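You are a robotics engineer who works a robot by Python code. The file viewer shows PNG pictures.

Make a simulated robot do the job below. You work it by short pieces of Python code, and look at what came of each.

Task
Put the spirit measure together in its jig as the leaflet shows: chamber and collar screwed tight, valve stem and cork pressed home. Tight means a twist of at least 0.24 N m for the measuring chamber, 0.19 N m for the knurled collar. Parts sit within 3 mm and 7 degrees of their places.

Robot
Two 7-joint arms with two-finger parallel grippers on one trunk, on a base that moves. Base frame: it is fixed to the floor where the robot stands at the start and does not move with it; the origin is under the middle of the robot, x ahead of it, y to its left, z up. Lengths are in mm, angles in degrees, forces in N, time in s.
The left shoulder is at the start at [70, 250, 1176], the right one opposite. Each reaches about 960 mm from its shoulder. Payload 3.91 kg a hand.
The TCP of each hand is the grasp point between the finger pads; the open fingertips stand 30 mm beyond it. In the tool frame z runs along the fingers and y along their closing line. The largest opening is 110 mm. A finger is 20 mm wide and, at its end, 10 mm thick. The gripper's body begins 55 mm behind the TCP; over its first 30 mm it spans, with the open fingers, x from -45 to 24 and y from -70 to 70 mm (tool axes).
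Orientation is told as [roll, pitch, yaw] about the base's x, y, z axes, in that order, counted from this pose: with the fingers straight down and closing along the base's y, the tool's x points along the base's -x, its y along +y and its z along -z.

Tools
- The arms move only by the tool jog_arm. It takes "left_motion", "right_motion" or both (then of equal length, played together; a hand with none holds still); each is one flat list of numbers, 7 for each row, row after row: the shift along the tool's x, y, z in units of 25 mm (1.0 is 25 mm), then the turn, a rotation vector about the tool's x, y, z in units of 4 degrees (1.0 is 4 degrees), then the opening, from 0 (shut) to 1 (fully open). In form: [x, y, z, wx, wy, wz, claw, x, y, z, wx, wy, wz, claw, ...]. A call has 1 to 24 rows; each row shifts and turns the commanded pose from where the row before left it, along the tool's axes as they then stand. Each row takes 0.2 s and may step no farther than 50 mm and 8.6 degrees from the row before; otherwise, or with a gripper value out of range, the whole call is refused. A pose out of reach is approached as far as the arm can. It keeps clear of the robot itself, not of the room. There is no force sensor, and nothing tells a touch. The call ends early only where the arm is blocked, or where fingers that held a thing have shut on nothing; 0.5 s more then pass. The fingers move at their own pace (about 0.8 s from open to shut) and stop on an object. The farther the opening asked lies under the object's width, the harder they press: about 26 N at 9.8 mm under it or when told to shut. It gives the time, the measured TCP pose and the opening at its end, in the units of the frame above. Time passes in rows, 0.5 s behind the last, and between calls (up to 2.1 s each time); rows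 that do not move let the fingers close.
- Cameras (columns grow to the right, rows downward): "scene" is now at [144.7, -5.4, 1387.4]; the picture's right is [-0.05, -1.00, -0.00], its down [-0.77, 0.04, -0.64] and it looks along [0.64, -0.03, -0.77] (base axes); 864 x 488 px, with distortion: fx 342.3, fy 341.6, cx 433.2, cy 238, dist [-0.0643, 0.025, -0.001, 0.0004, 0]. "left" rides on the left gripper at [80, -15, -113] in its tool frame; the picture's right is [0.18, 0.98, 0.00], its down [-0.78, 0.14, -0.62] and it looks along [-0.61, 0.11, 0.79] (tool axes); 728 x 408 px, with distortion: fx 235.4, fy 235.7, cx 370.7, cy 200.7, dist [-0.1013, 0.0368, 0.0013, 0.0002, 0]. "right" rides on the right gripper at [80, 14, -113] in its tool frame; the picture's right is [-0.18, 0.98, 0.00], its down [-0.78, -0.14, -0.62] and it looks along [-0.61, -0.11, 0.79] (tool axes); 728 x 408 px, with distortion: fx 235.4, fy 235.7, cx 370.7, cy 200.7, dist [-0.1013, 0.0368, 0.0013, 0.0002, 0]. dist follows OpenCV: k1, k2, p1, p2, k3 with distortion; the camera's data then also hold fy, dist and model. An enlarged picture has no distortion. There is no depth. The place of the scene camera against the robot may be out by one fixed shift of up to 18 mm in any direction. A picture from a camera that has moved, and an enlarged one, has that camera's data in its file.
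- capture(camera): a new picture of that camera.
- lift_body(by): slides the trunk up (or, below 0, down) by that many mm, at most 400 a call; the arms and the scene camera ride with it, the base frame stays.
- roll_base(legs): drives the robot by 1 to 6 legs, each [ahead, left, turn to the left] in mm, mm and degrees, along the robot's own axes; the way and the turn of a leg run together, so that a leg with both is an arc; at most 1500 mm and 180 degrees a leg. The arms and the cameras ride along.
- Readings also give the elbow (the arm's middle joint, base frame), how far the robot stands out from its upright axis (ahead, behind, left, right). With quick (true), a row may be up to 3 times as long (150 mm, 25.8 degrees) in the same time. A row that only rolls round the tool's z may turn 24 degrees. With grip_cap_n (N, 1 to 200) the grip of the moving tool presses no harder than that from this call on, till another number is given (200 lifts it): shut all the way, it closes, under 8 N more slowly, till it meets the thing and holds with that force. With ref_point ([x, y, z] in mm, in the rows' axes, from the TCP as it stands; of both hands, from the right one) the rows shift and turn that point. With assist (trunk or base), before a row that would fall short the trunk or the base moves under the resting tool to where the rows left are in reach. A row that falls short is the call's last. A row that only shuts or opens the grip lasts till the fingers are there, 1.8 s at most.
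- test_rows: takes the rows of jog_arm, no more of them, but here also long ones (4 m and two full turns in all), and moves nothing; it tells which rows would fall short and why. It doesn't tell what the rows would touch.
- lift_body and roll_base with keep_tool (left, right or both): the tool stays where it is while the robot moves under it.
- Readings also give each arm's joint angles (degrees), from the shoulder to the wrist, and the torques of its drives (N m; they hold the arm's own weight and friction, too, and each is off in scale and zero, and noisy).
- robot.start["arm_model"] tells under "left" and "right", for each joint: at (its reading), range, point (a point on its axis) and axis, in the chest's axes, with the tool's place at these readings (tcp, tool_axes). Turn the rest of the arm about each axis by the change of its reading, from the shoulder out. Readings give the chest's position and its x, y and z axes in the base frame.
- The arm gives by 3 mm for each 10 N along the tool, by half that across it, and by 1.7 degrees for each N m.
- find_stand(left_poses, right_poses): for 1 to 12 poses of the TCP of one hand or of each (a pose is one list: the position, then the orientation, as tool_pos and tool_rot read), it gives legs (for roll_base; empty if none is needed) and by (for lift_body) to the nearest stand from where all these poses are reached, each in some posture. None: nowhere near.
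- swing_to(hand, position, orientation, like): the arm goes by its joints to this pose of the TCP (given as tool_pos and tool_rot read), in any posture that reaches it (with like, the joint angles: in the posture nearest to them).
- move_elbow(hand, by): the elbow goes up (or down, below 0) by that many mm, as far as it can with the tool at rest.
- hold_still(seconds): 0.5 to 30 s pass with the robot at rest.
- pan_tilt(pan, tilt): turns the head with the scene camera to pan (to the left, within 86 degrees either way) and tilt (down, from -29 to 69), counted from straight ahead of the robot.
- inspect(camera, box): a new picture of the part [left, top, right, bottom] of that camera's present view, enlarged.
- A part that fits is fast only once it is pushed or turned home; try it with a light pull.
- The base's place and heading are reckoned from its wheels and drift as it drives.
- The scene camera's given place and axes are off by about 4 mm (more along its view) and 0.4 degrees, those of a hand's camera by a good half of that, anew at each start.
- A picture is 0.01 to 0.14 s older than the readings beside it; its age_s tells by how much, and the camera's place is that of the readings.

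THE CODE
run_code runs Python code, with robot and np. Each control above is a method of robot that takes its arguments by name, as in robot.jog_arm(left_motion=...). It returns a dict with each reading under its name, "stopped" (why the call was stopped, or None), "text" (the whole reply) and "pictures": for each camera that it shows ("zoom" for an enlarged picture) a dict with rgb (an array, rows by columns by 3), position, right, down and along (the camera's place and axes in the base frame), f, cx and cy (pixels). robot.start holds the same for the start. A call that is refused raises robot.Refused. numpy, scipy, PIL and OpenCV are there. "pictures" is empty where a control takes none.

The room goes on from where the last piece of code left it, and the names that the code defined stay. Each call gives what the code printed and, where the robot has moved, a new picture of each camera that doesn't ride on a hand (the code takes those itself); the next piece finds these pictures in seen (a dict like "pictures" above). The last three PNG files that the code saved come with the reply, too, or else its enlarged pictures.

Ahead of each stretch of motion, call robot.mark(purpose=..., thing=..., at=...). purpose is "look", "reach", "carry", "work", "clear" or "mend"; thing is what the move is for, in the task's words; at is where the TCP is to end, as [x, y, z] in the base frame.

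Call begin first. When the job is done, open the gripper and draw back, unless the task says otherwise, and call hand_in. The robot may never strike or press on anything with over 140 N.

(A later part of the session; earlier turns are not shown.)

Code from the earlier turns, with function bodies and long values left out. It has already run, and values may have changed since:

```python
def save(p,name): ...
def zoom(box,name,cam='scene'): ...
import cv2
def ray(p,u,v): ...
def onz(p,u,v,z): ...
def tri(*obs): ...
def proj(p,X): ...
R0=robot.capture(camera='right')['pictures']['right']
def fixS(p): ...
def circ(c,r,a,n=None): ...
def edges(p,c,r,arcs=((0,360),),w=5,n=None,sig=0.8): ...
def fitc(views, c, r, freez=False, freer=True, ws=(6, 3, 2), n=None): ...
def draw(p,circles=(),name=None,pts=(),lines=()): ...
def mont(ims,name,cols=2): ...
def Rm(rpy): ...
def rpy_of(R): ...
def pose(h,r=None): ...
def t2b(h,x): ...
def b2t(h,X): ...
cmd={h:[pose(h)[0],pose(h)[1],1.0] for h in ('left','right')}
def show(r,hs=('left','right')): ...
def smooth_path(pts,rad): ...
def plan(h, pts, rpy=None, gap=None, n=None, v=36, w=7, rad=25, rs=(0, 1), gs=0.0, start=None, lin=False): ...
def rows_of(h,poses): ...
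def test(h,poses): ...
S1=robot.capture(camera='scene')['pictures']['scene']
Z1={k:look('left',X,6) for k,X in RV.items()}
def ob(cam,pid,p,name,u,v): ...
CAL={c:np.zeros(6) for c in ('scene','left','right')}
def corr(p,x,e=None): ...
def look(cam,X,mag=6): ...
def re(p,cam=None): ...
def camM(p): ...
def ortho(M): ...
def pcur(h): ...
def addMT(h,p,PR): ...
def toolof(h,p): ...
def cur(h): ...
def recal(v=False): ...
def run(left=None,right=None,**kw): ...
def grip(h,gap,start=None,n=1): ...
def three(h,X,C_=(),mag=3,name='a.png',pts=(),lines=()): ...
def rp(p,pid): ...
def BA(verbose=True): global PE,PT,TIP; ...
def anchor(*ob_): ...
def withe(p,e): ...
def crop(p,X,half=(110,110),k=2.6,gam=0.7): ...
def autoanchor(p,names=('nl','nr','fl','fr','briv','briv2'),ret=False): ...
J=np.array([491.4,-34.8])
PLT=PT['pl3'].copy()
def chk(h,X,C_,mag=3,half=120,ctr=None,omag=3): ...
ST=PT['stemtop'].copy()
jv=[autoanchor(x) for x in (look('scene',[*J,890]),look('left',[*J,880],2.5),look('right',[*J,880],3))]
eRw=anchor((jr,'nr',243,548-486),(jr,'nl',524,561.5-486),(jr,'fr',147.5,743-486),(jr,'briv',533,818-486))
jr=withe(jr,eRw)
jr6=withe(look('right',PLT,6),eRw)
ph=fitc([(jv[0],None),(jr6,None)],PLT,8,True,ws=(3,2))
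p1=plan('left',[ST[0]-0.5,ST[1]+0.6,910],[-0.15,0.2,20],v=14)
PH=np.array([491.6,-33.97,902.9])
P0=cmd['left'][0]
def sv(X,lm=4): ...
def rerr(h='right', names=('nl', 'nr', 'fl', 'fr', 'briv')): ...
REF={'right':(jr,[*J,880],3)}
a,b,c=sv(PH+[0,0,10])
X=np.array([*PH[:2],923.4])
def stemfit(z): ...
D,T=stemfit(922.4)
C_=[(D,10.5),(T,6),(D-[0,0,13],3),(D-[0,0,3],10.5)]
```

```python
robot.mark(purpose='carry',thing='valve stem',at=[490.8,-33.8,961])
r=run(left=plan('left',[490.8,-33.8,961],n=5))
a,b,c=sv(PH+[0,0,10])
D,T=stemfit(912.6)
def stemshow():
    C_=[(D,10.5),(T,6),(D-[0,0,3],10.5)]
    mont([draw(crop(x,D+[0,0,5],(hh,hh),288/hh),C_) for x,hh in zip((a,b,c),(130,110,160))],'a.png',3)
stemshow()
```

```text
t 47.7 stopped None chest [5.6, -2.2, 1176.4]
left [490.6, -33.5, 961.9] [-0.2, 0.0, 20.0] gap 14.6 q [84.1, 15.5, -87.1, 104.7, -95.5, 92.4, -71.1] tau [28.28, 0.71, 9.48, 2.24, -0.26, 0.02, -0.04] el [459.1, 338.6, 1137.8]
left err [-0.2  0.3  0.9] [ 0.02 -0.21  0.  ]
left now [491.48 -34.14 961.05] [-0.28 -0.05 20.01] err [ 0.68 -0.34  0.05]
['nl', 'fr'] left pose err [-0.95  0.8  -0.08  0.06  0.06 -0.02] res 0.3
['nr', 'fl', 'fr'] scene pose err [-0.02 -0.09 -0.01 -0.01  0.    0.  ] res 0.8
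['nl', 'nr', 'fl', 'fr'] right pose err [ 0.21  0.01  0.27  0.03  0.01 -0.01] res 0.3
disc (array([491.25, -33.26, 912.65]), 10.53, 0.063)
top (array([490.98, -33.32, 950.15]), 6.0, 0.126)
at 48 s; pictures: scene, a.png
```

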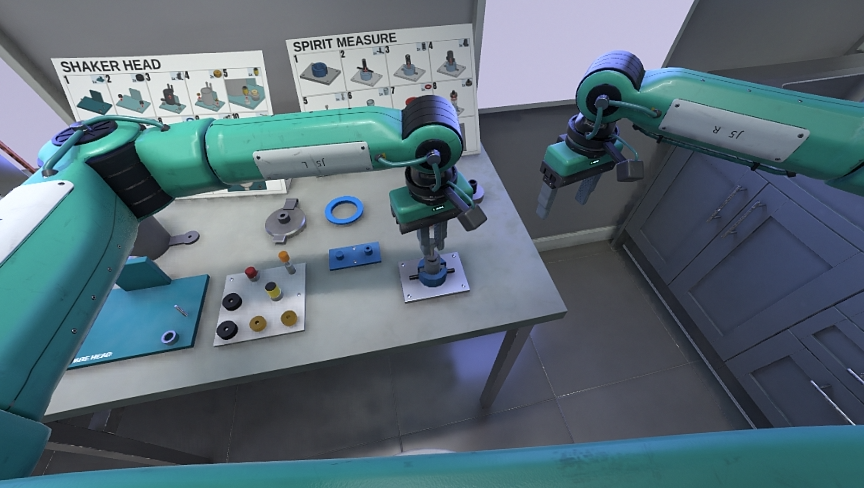

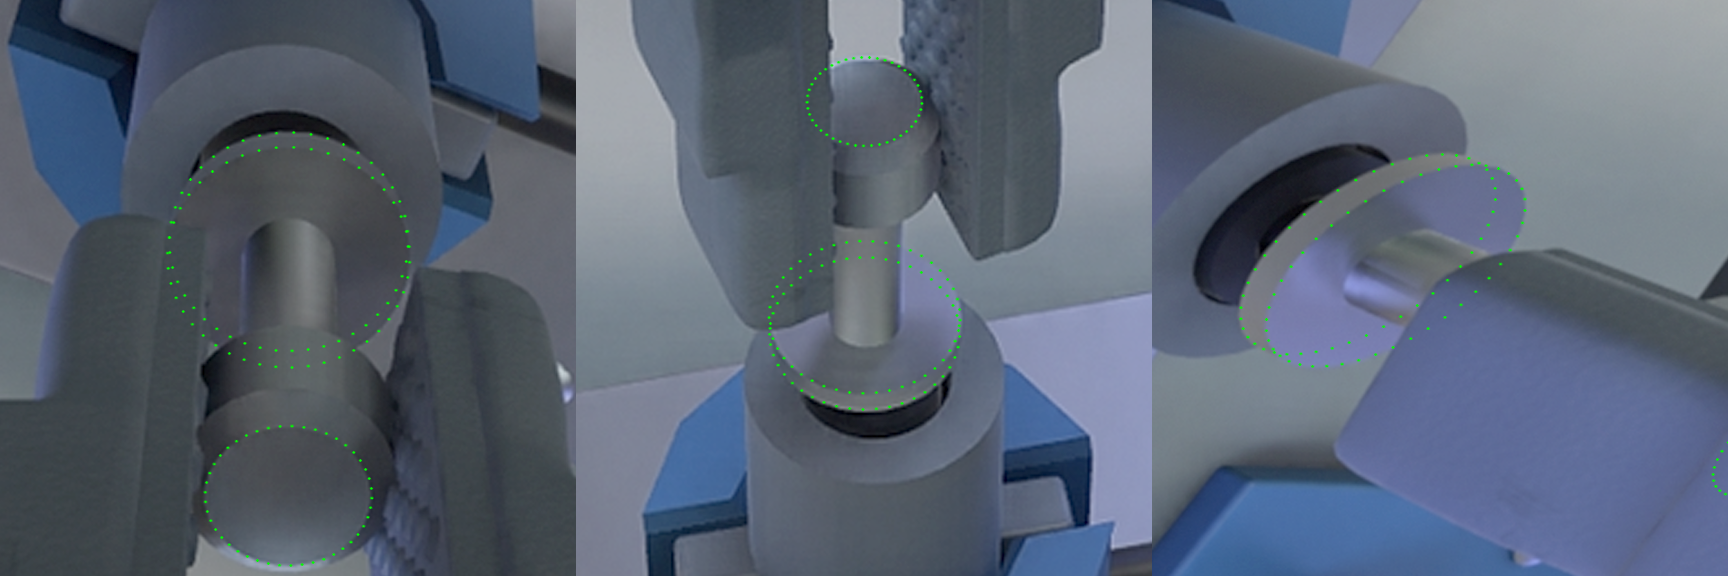

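```python
robot.mark(purpose='work',thing='valve stem',at=[491,-34.3,954])
r=run(left=plan('left',[491,-34.4,947],n=7))
a,b,c=sv(PH+[0,0,10])
D,T=stemfit(906.5); stemshow()
```

```text
t 49.2 stopped None chest [3.7, -0.6, 1176.5]
left [491.5, -34.9, 954.5] [-0.3, -0.1, 20.0] gap 14.6 q [83.5, 15.4, -87.6, 104.3, -96.2, 91.9, -71.4] tau [21.64, -0.23, 3.91, 1.15, -0.38, -0.3, -0.02] el [460.2, 336.2, 1133.7]
left err [ 0.5 -0.5  7.5] [-0.04 -0.33  0.  ]
left now [491.15 -34.14 953.77] [-0.25  0.04 19.93] err [0.15 0.26 6.77]
['nl', 'fr'] left pose err [ 0.47  0.41  0.4   0.01 -0.03  0.02] res 0.3
['nr', 'fl', 'fr'] scene pose err [-0.01 -0.07  0.   -0.01  0.    0.  ] res 0.7
['nl', 'nr', 'fr'] right pose err [ 0.16 -0.5  -0.11 -0.02  0.    0.01] res 0.4
disc (array([491.99, -33.71, 905.99]), 10.54, 0.109)
top (array([492.05, -33.76, 943.49]), 6.0, 0.172)
at 49 s; pictures: scene, a.png
```

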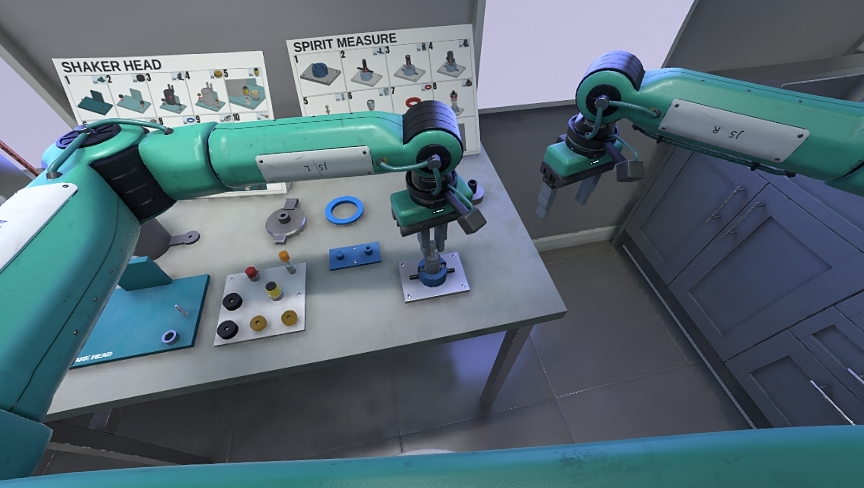

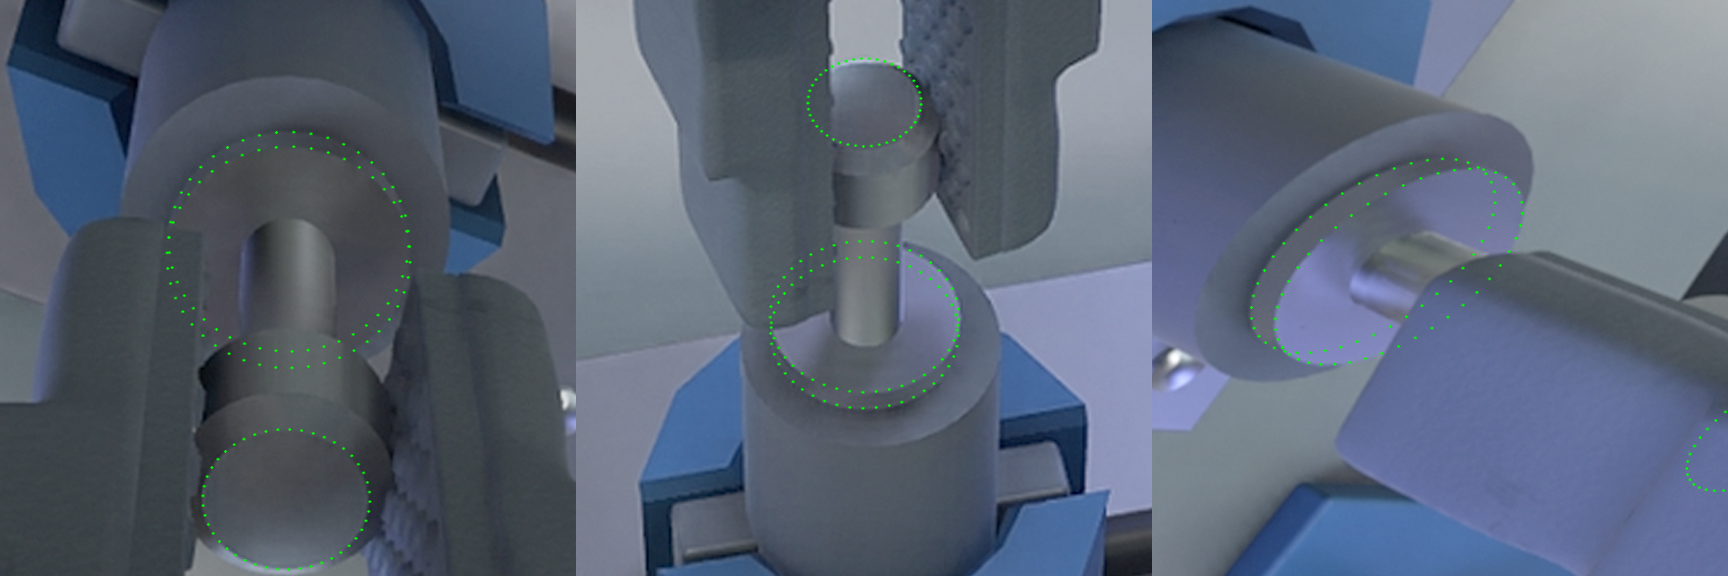

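```python
before=[look('scene',[*J,885]),look('right',[*J,880],3)]
robot.mark(purpose='work',thing='valve stem',at=[491,-34.4,957.5])
r=run(left=plan('left',[491,-34.4,957.5],n=4))
a,b,c=sv(PH+[0,0,10])
D,T=stemfit(909)
after=[look('scene',[*J,885]),look('right',[*J,880],3)]
print('body top',fitc([(a,((110,290),)),(b,((100,280),)),(c,((170,360),))],[491,-34.2,904.5],14.5,True,ws=(8,4,2)))
mont([crop(x,[*J,885],(215,140),2)['rgb'] for x in before+after],'a.png')
```

```text
t 50.3 stopped None chest [5.2, 0.0, 1176.0]
left [491.3, -33.6, 958.6] [-0.2, 0.0, 20.0] gap 14.6 q [83.9, 15.4, -87.2, 104.5, -95.7, 92.3, -71.2] tau [28.61, -0.09, 9.53, 2.17, -0.09, 0.04, -0.02] el [459.1, 336.1, 1135.9]
left err [0.3 0.8 1.1] [ 0.02 -0.21  0.  ]
left now [491.22 -33.76 958.89] [-0.31  0.07 19.94] err [0.22 0.64 1.39]
['nl', 'fr'] left pose err [ 0.07  0.28 -0.32  0.02 -0.    0.01] res 0.3
['nr', 'fl', 'fr'] scene pose err [-0.04 -0.09 -0.02 -0.01  0.01  0.  ] res 0.8
['nl', 'nr', 'fl', 'fr'] right pose err [ 0.08 -0.41 -0.17 -0.03  0.    0.01] res 0.3
disc (array([491.74, -33.56, 910.24]), 10.55, 0.093)
top (array([491.82, -33.59, 947.74]), 6.0, 0.174)
body top (array([491.52, -34.09, 906.21]), 14.64, 0.076)
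at 50 s; pictures: scene, a.png
```

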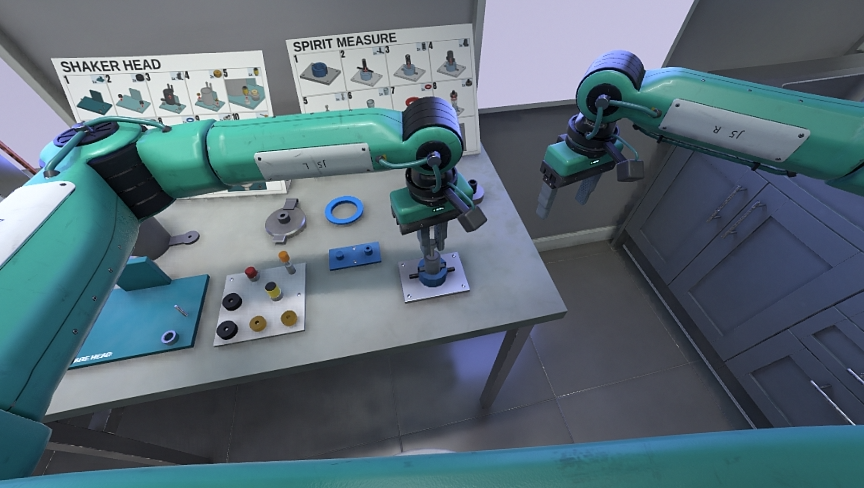

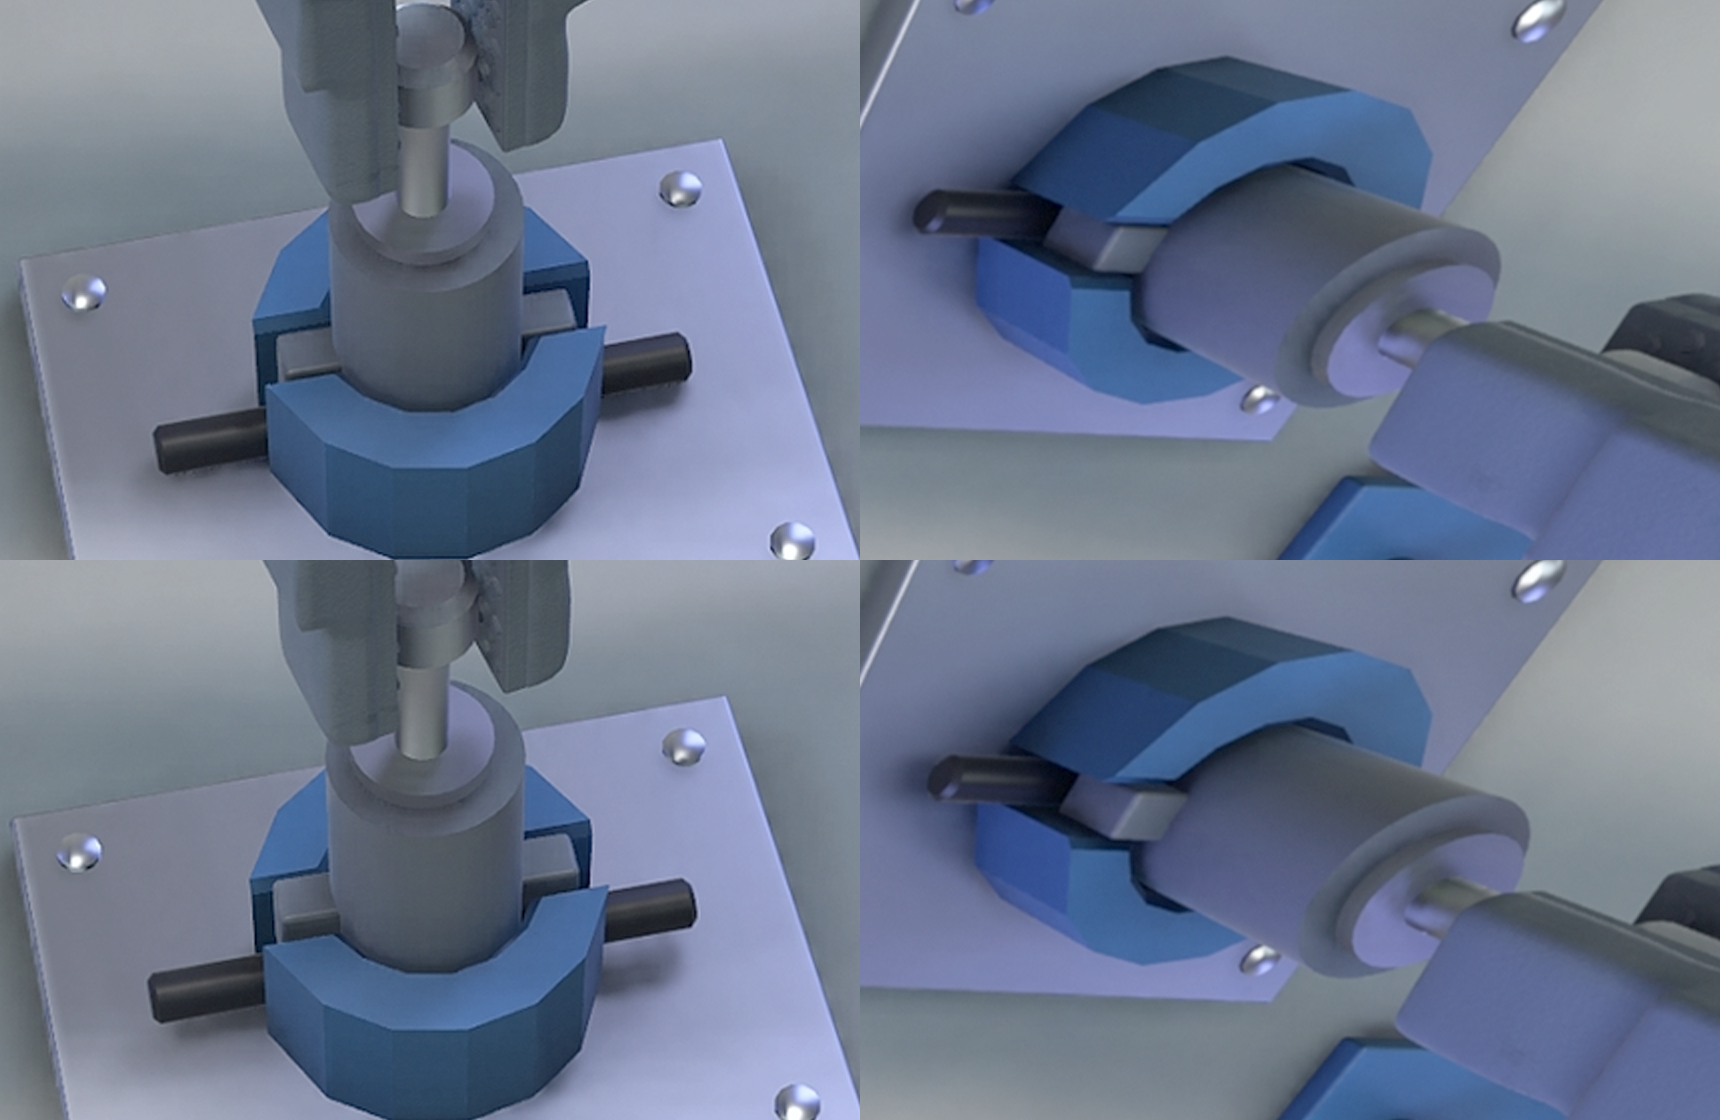

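```python
robot.mark(purpose='work',thing='valve stem',at=[491,-34.4,953])
r=run(left=plan('left',[490.8,-34.8,952.5],n=3),quiet=True)
robot.mark(purpose='clear',thing='valve stem',at=[540,225,1000])
p0=grip('left',55)
p1=plan('left',[[490.8,-34.8,1005],[540,225,1000]],[0,0,-24],v=36,rad=22,rs=(0.2,1),start=p0[-1])
r=run(left=p0+p1)
s1=corr(fixS(S1),CAL['scene']);r0=corr(R0,CAL['right'])
print('leaflet bottom',onz(s1,316,177,840).round(),onz(s1,481,153,840).round(),'top left',tri((s1,286,39),(r0,647,326)))
cs_=look('scene',[790,-33,870]);cl_=look('left',[790,-33,870],5);cr_=look('right',[790,-33,870],5);c1=corr(Z1['ch'],CAL['left'],PE['left',1])
ch=fitc([(cs_,((-100,100),)),(c1,((-110,60),))],[789.5,-33.3,895],24,True,ws=(8,4,2));print(ch)
C_=[ch[:2],([*ch[0][:2],839.7],17.5),([*ch[0][:2],850],17.5),([*ch[0][:2],878],ch[1])]
mont([draw(crop(x,[790,-33,868],(180,150),2.4),C_) for x in (cs_,cl_,cr_,c1)],'a.png')
jl=look('left',[*J,885],3);js=look('scene',[*J,900]); mont([draw(x,pts=[PT[k] for k in ('nl','nr','fl','fr')]) for x in (jl,js)],'b.png')
```

```text
t 54.7 stopped None chest [4.1, 0.2, 1175.7]
left [542.3, 227.9, 1002.4] [0.0, 0.2, -24.1] gap 54.4 q [85.5, 49.5, -81.7, 111.1, -91.0, 95.7, -142.7] tau [25.29, 0.8, 8.81, 0.83, -0.29, 0.06, -0.02] el [345.8, 540.5, 1157.4]
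left err [2.3 2.9 2.4] [ 0.08  0.18 -0.1 ]
left now [ 543.61  228.25 1001.7 ] [  0.1    0.12 -23.92] err [3.61 3.25 1.7 ]
leaflet bottom [796. 235. 840.] [ 870. -182.  840.] top left (array([ 946.7,  259.8, 1104.1]), [0.8, 0.8])
(array([790.93, -33.42, 894.36]), 24.17, 0.117)
at 55 s; pictures: scene, a.png, b.png
```

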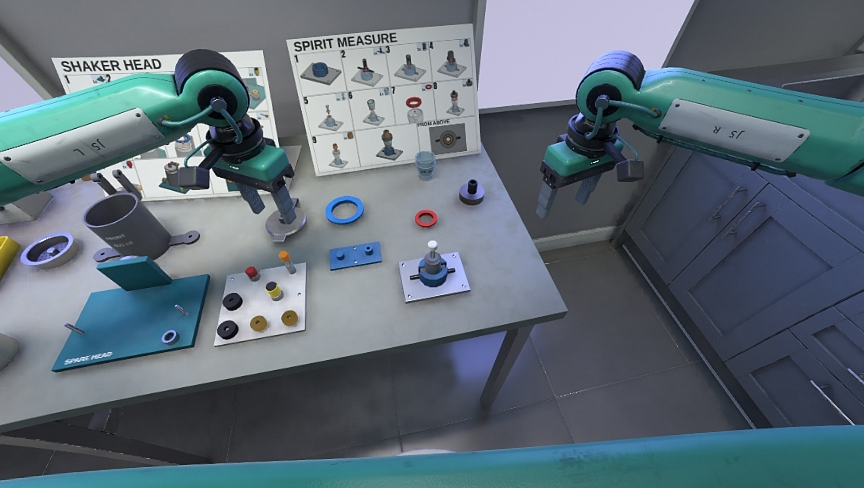

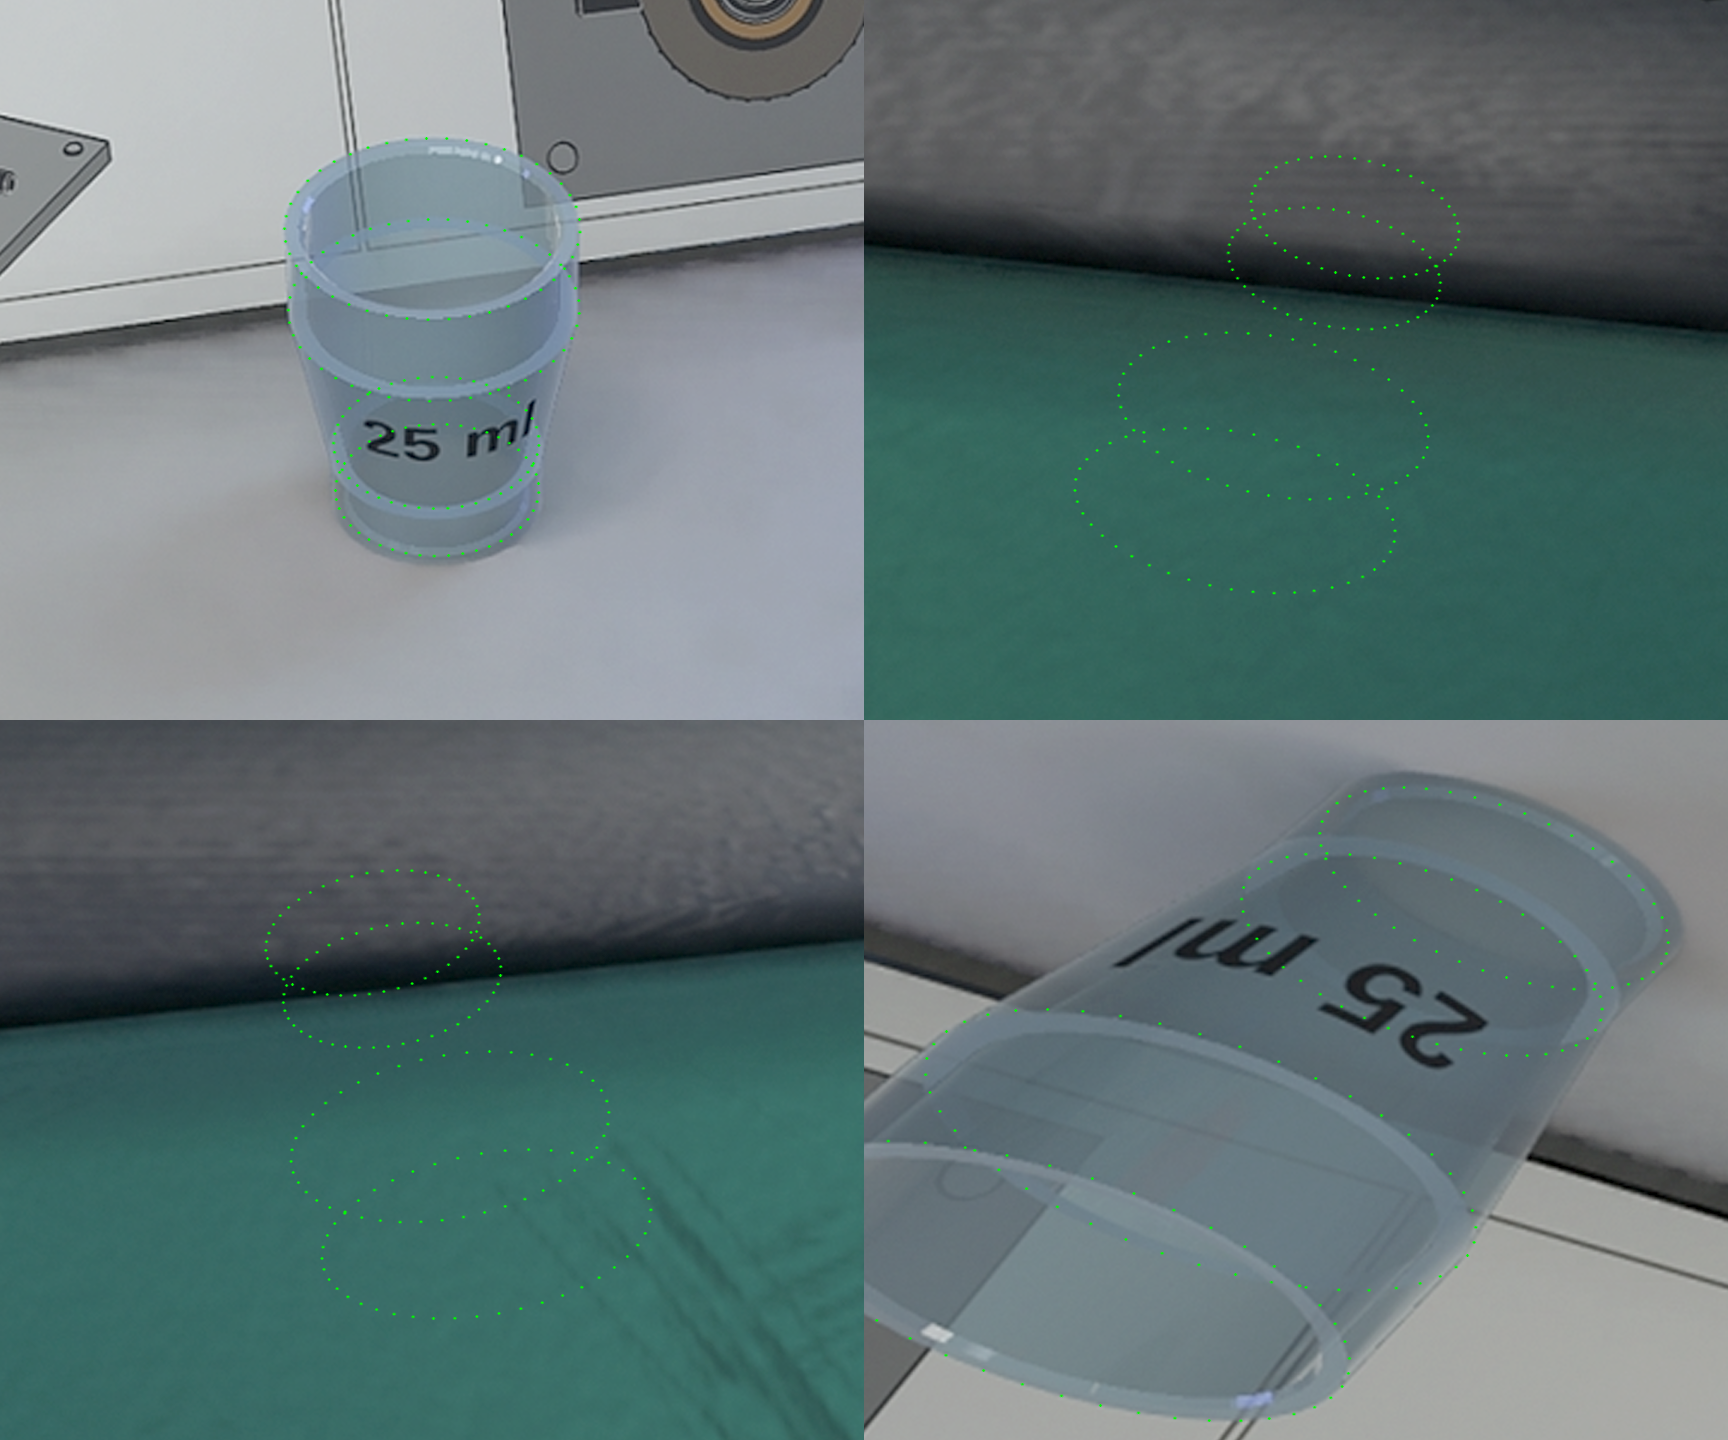

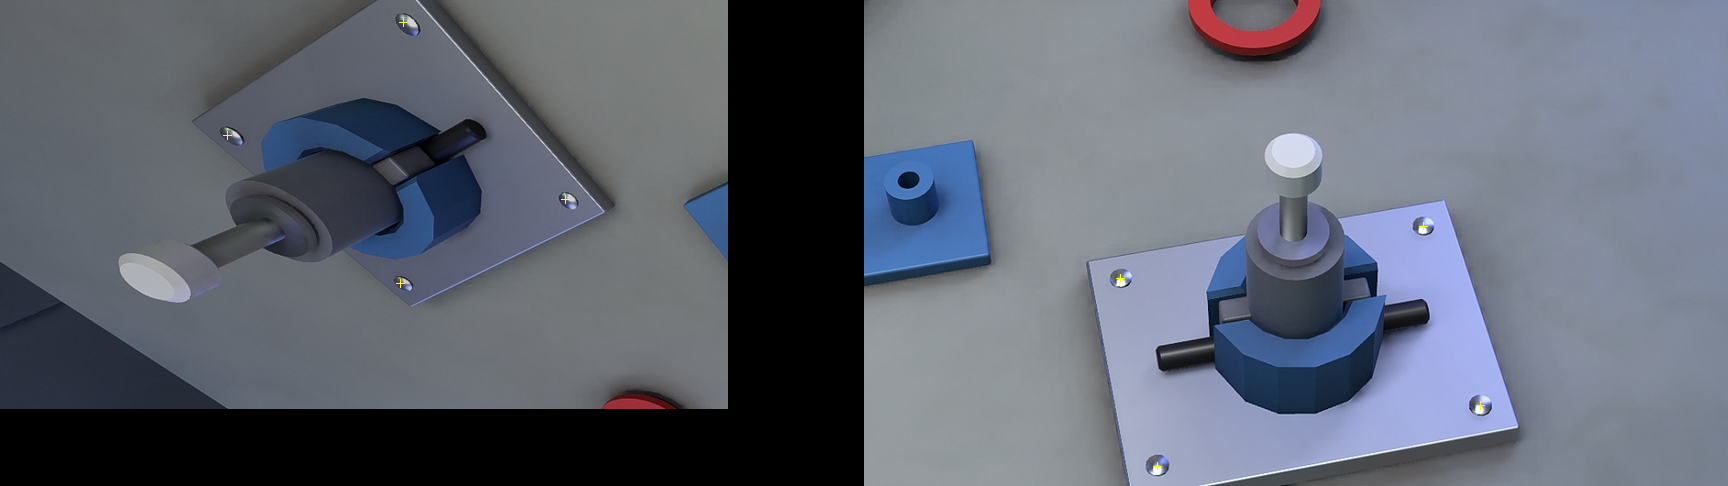

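```python
eLw=anchor((jl,'nl',407.5,24),(jl,'nr',231.5,136),(jl,'fl',568.5,200),(jl,'fr',403.5,284)); REF['left']=(withe(jl,eLw),[*J,885],3)
jl6=withe(look('left',[*J,915],4),eLw); js=autoanchor(js); jr6=withe(look('right',[*J,915],4),rerr())
BT=fitc([(js,((100,280),(-60,60))),(jl6,((40,220),)),(jr6,((170,360),))],[491.2,-34.2,902],14.5,True,ws=(8,4,2));print('body top',BT)
SO=fitc([(js,None),(jl6,None),(jr6,None)],[491.5,-34,943.4],6,True,ws=(8,4,2));print('stem top',SO)
p1=plan('right',[[770,-50,975],[790,-33.3,935]],[0,0,10],gap=75,v=36,rad=40); print(len(p1),test('right',p1))
p2=plan('right',[790,-33.3,903],start=p1[-1]); print(test('right',p1+p2))
p3=plan('right',[[790,-33.3,1020],[491,-34,1020]],[0,0,70],start=p2[-1],rad=80); print(test('right',p1+p2+p3))
```

```text
left pose err [-0.45 -0.53  0.23 -0.05  0.03 -0.06] res 0.4
['nl', 'nr', 'fr'] scene pose err [-0.08  0.   -0.03 -0.    0.01  0.  ] res 0.3
['nl', 'nr', 'fl', 'fr', 'briv'] right pose err [-0.47 -0.59 -0.12 -0.02  0.03  0.03] res 0.4
body top (array([490.96, -34.27, 901.88]), 14.56, 0.071)
stem top (array([491.19, -33.64, 943.14]), 6.04, 0.09)
14 every row is in reach
every row is in reach
every row is in reach
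at 55 s; pictures: scene, 388_zoom.png, 390_zoom.png, 392_zoom.png
```

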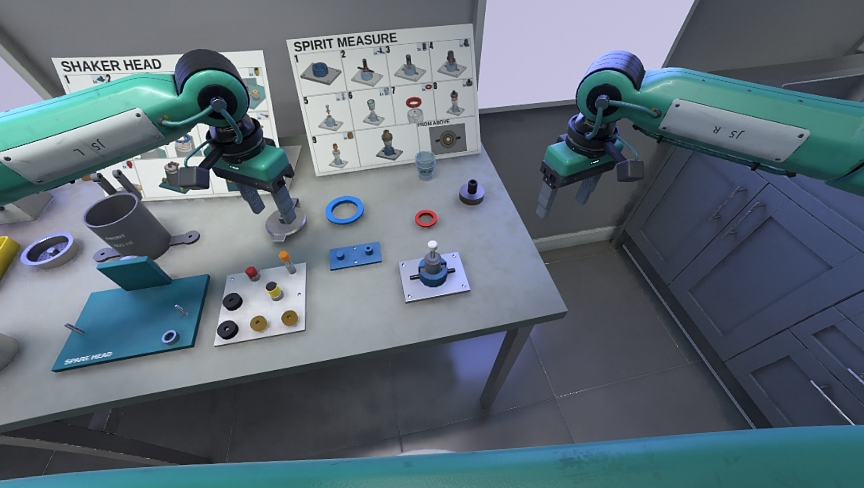

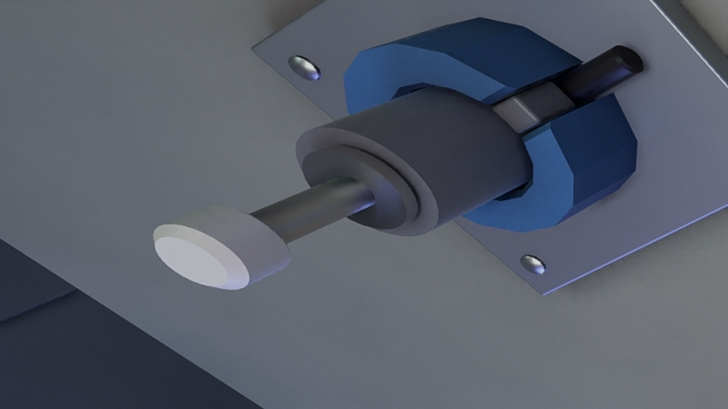

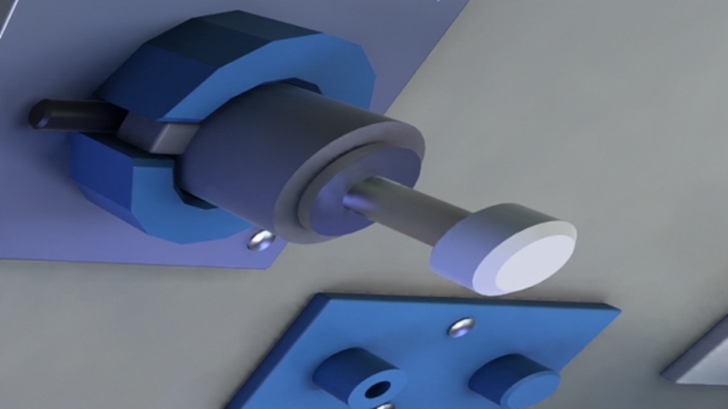

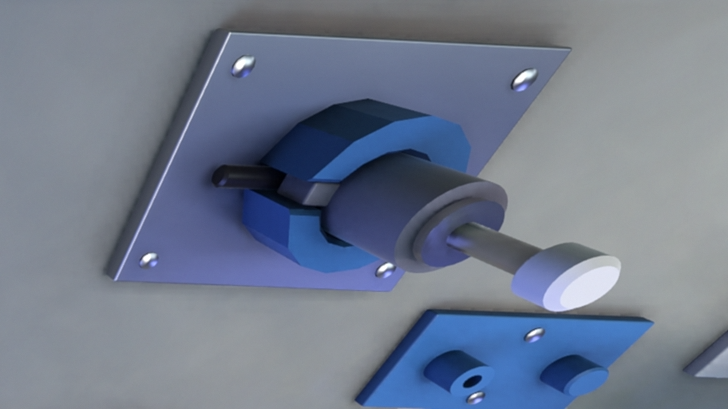

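```python
robot.mark(purpose='reach',thing='measuring chamber',at=[790,-33.3,936])
r=run(right=p1)
a=look('right',[790,-33.3,880],3);b=look('scene',[790,-33.3,880])
ch2=fitc([(a,None)],[790,-33.3,894.7],24.1,False,False,ws=(10,5,2));print(ch2)
C_=[ch2[:2],([*ch2[0][:2],839.7],18)]
mont([draw(x,C_) for x in (a,b)],'a.png')
```

```text
t 58.5 stopped None chest [5.5, 1.4, 1175.8]
right [791.0, -33.4, 936.1] [0.0, -0.3, 10.1] gap 74.9 q [86.5, -0.7, -90.5, 33.6, -91.7, 86.4, -155.7] tau [36.35, -0.64, 7.46, 1.65, -0.13, 0.52, 0.0] el [471.4, -228.0, 1152.7]
right err [ 1.  -0.1  1.1] [ 0.05 -0.3   0.1 ]
right now [791.74 -31.61 937.  ] [-0.03 -0.28 10.07] err [1.74 1.69 2.  ]
(array([789.49, -31.84, 894.7 ]), 24.1, 0.162)
at 59 s; pictures: scene, a.png
```

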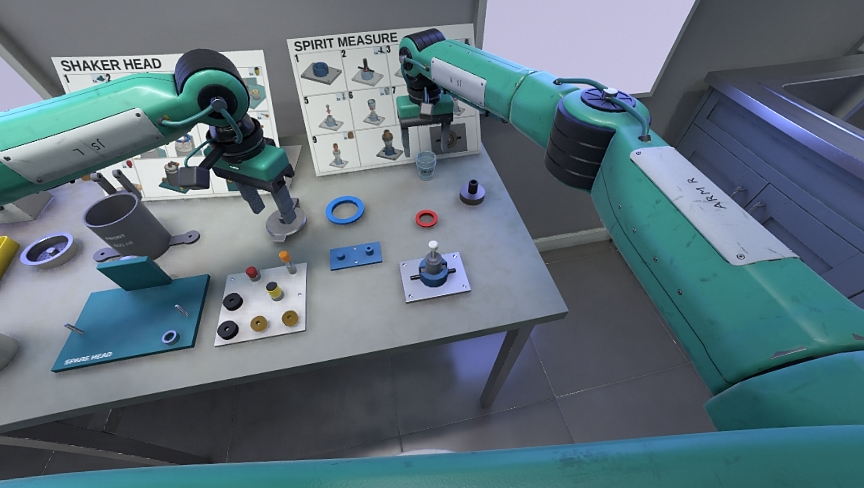

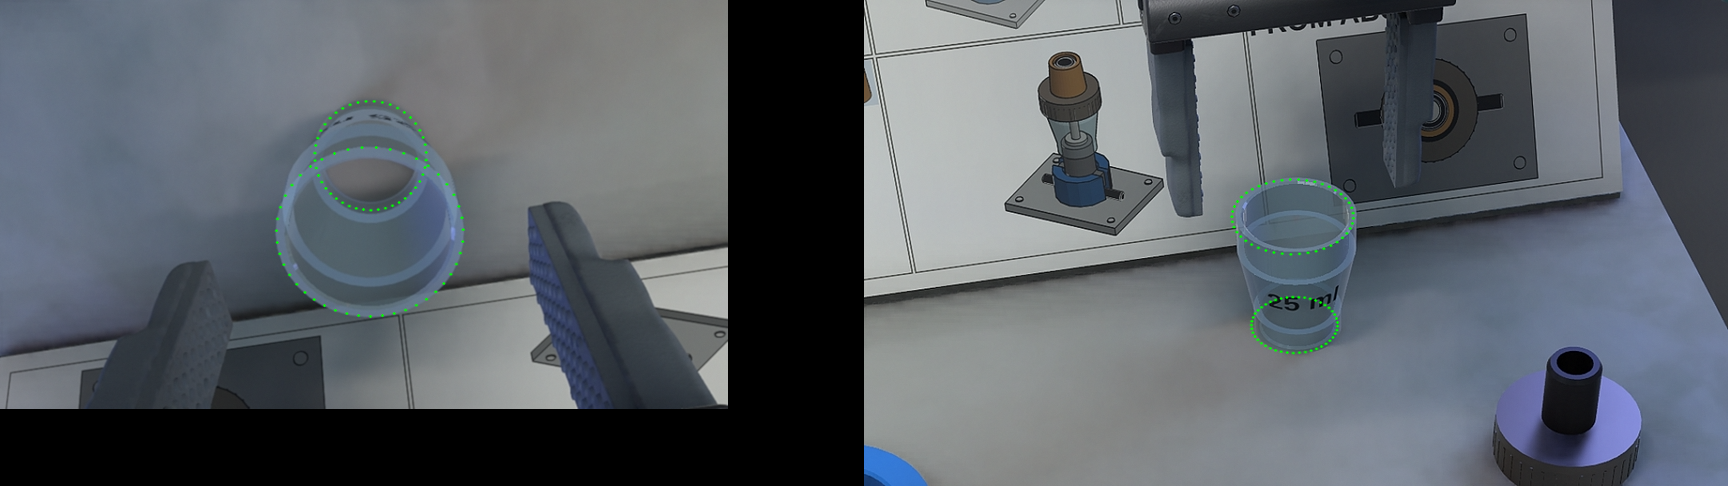

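```python
robot.mark(purpose='reach',thing='measuring chamber',at=[789,-33.3,904])
p1=plan('right',[788.2,-33.4,903],[0,0.25,10],v=14)
r=run(right=p1+grip('right',0,p1[-1]))
a=look('right',[790,-33.3,880],3);b=look('scene',[790,-33.3,880])
P,R=toolof('right',a)
ch2=fitc([(a,((-40,60),(140,240)))],[P[0],P[1],894.7],24.1,False,False,ws=(10,5,2));print(ch2,R.T@(ch2[0]-P))
ch3=fitc([(a,((120,260),))],[*ch2[0][:2],839.7],18,False,False,ws=(6,4,2));print(ch3,R.T@(ch3[0]-P))
C_=[ch2[:2],ch3[:2]]
mont([draw(x,C_) for x in (a,b)],'a.png')
```

```text
t 60.8 stopped None chest [5.4, 1.5, 1175.8]
right [788.5, -31.7, 905.4] [-0.3, 0.4, 10.0] gap 47.1 q [84.1, -1.3, -91.3, 32.3, -92.4, 84.5, -156.1] tau [36.57, -0.26, 7.34, 1.63, -0.07, 0.48, -0.04] el [467.3, -222.9, 1134.8]
right err [0.3 1.7 2.4] [-0.32  0.1   0.  ]
right now [788.06 -30.89 906.07] [-0.25  0.21  9.91] err [-0.14  2.51  3.07]
(array([789.85, -30.42, 894.7 ]), 24.1, 0.311) [-1.88205778  0.20358839 11.35852823]
(array([788.68, -30.8 , 839.7 ]), 18.0, 0.136) [-0.8686887   0.27263866 66.36290637]
at 61 s; pictures: scene, a.png
```

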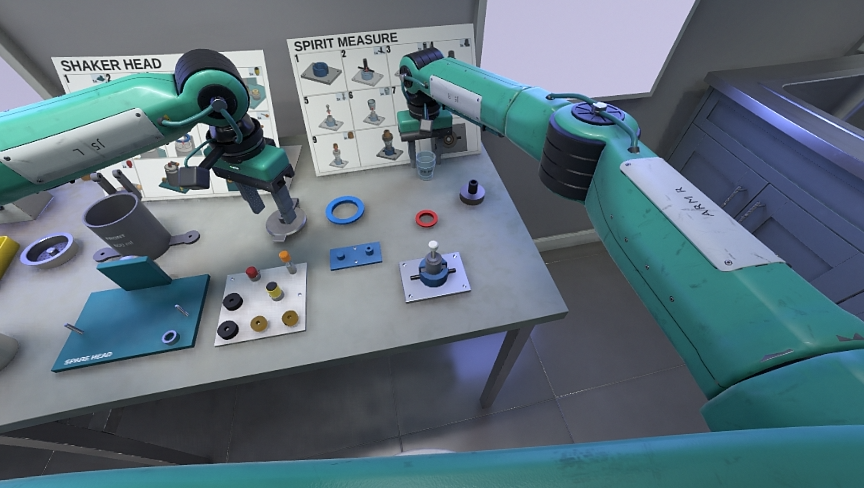

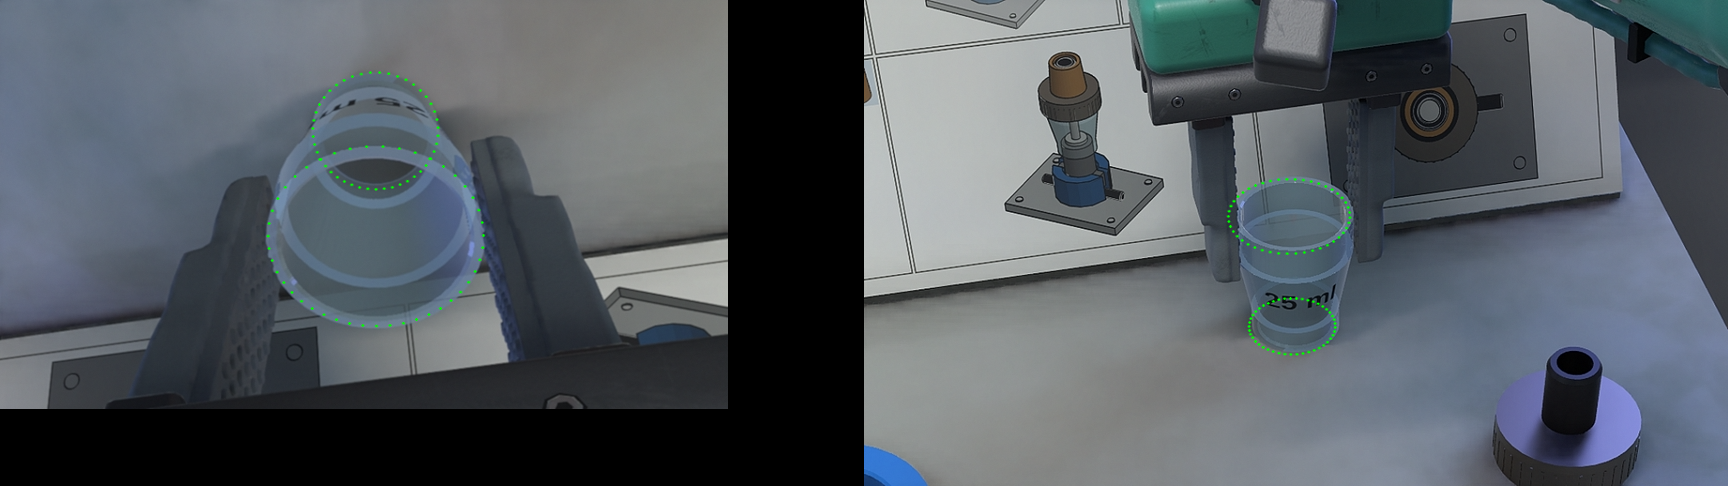

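```python
BTc=BT[0].copy()
robot.mark(purpose='carry',thing='measuring chamber',at=[490.5,-35.4,973])
P0=cmd['right'][0]
p3=plan('right',[[P0[0]-3,P0[1],960],[600,-35,1028],[490.5,-35.6,1028],[490.5,-35.6,972]],[0,0,64],v=36,rad=22,rs=(0.1,0.8)); print(len(p3),test('right',p3))
print([p[0].round() for p in p3[-9:]])
r=run(right=p3)
def sv2(X,m=3,lm=3):
    return [autoanchor(look('right',X,m)),autoanchor(look('scene',X)),withe(look('left',X,lm),rerr('left'))]
a,b,c=sv2(BTc+[0,0,15])
X=np.array([*BTc[:2],907])
C_=[(X,18),(X+[0,0,55],24.1)]
mont([draw(x,C_) for x in (a,b,c)],'a.png')
```

```text
16 every row is in reach
[array([ 644.,  -35., 1012.]), array([ 611.,  -35., 1023.]), array([ 579.,  -35., 1028.]), array([ 547.,  -35., 1028.]), array([ 518.,  -35., 1028.]), array([ 494.,  -36., 1020.]), array([490., -36., 999.]), array([490., -36., 983.]), array([490., -36., 972.])]
t 65.0 stopped None chest [3.4, 1.1, 1178.6]
right [489.8, -36.4, 971.6] [0.1, -0.1, 64.2] gap 47.1 q [88.3, 25.6, -90.5, 111.5, -92.0, 89.2, -158.3] tau [27.46, -0.41, 11.69, 1.65, -0.24, 0.49, 0.02] el [440.3, -405.5, 1167.8]
right err [-0.7 -0.8 -0.4] [0.13 0.05 0.2 ]
right now [489.52 -35.63 973.1 ] [ 1.500e-01 -3.000e-02  6.422e+01] err [-0.98 -0.03  1.1 ]
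[] ['nr', 'fr'] scene pose err [-0.08 -0.06 -0.03 -0.01  0.01 -0.01] res 0.6
['nl', 'nr', 'fl', 'fr'] left pose err [-0.03 -0.41  0.03 -0.02 -0.01 -0.02] res 0.3
at 65 s; pictures: scene, a.png
```

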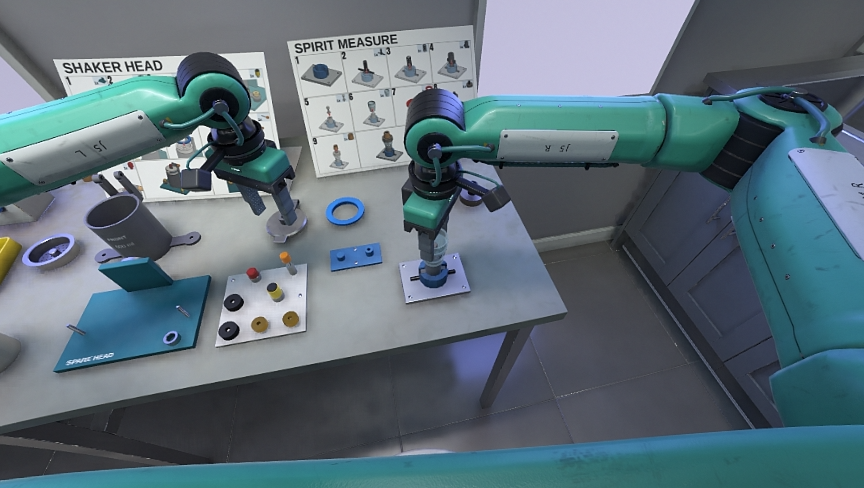

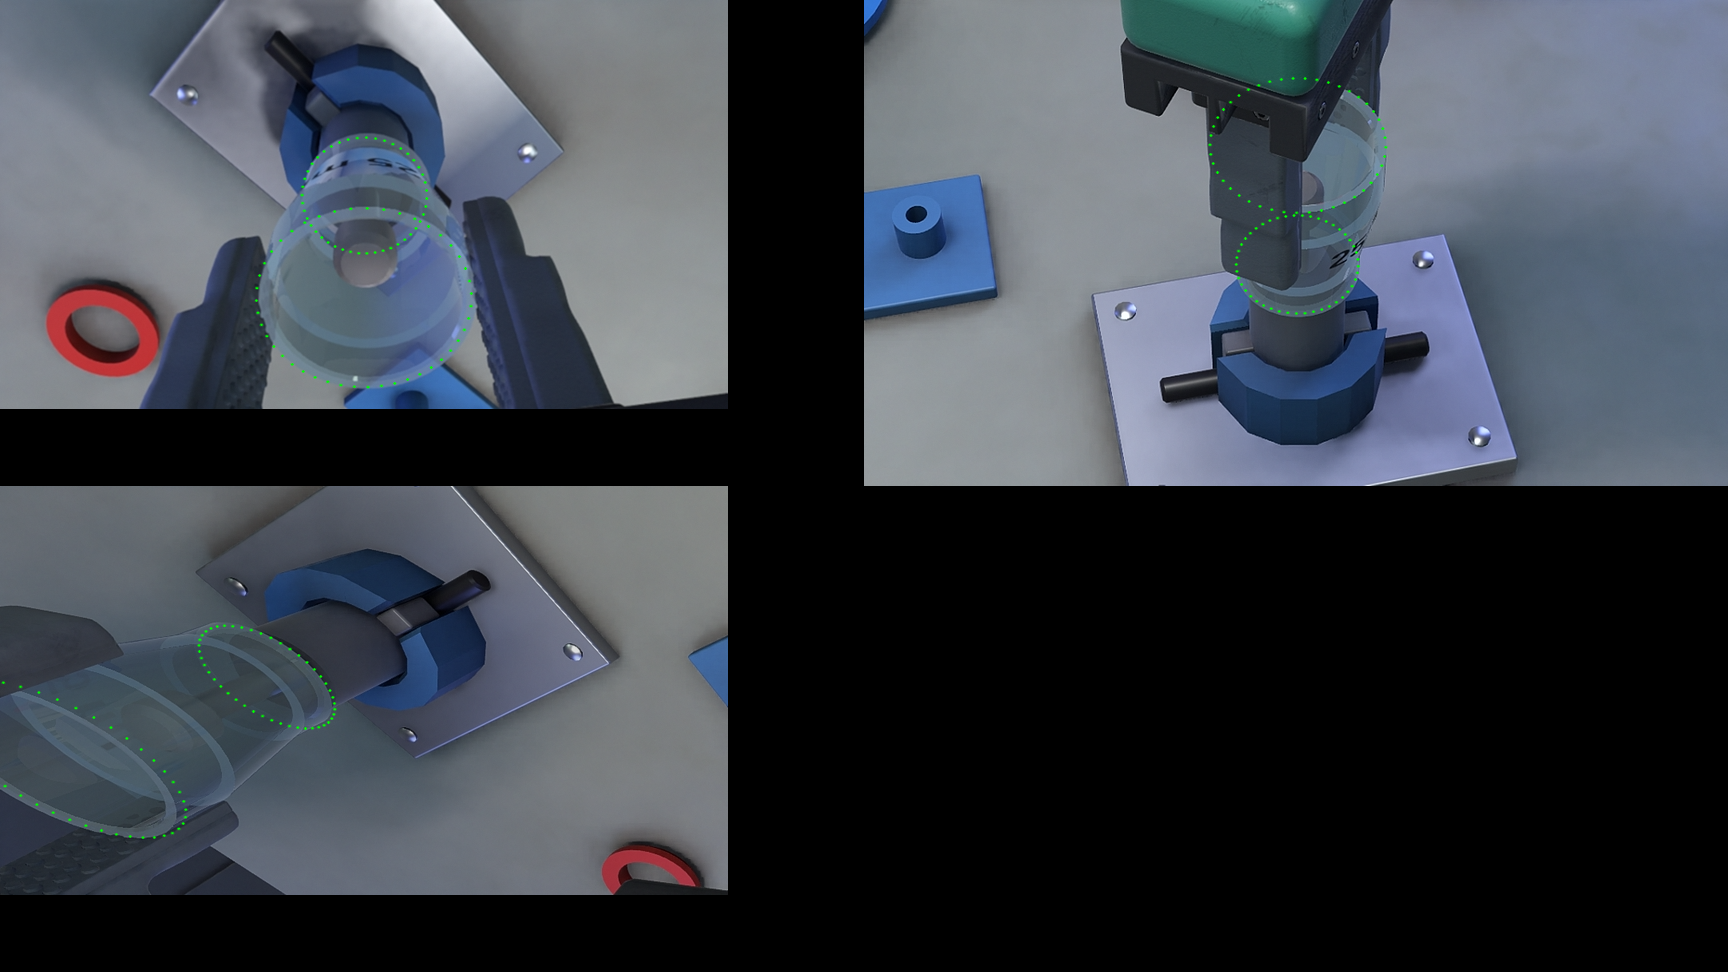

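```python
eR=anchor((a,'fr',187.5,95),(a,'nl',527.5,153),(a,'seal',101.5,333)); a=withe(look('right',BTc+[0,0,15],5),eR); a3=withe(look('right',BTc+[0,0,35],3),eR)
eL=rerr('left'); c=withe(look('left',BTc+[0,0,15],3),eL)
lo=fitc([(a,((160,310),)),(b,((130,280),)),(c,((0,190),))],X,18,True,ws=(6,3,2));print('low',lo)
up=fitc([(a3,((0,130),(180,300))),(b,((190,320),)),(c,((-60,60),))],X+[0,0,55],24.1,True,ws=(4,3,2));print('up',up)
P,R=toolof('right',a);P=P+eR[:3];print(P,R.T@(lo[0]-P),R.T@(up[0]-P))
C_=[lo[:2],up[:2],(lo[0],15),(BTc,14.5)]
mont([draw(crop(x,lo[0]+[0,0,3],(hh,hh),288/hh),C_) for x,hh in zip((a,b,c),(130,90,100))]+[draw(crop(x,up[0],(hh,hh),288/hh),[up[:2]]) for x,hh in zip((a3,b,c),(130,110,130))],'a.png',3)
```

```text
right pose err [ 0.18  0.74 -1.05  0.04  0.03  0.17] res 2.2
['nl', 'nr', 'fl', 'fr'] left pose err [-0.01 -0.35  0.04 -0.02 -0.01 -0.02] res 0.3
low (array([489.71, -34.14, 907.67]), 18.44, 0.118)
up (array([489.65, -34.29, 963.37]), 24.09, 0.089)
[489.6947632  -34.8908315  972.05858448] [-0.64897685  0.13981114 64.38954165] [-0.51700819  0.27827142  8.68963579]
at 65 s; pictures: a.png
```

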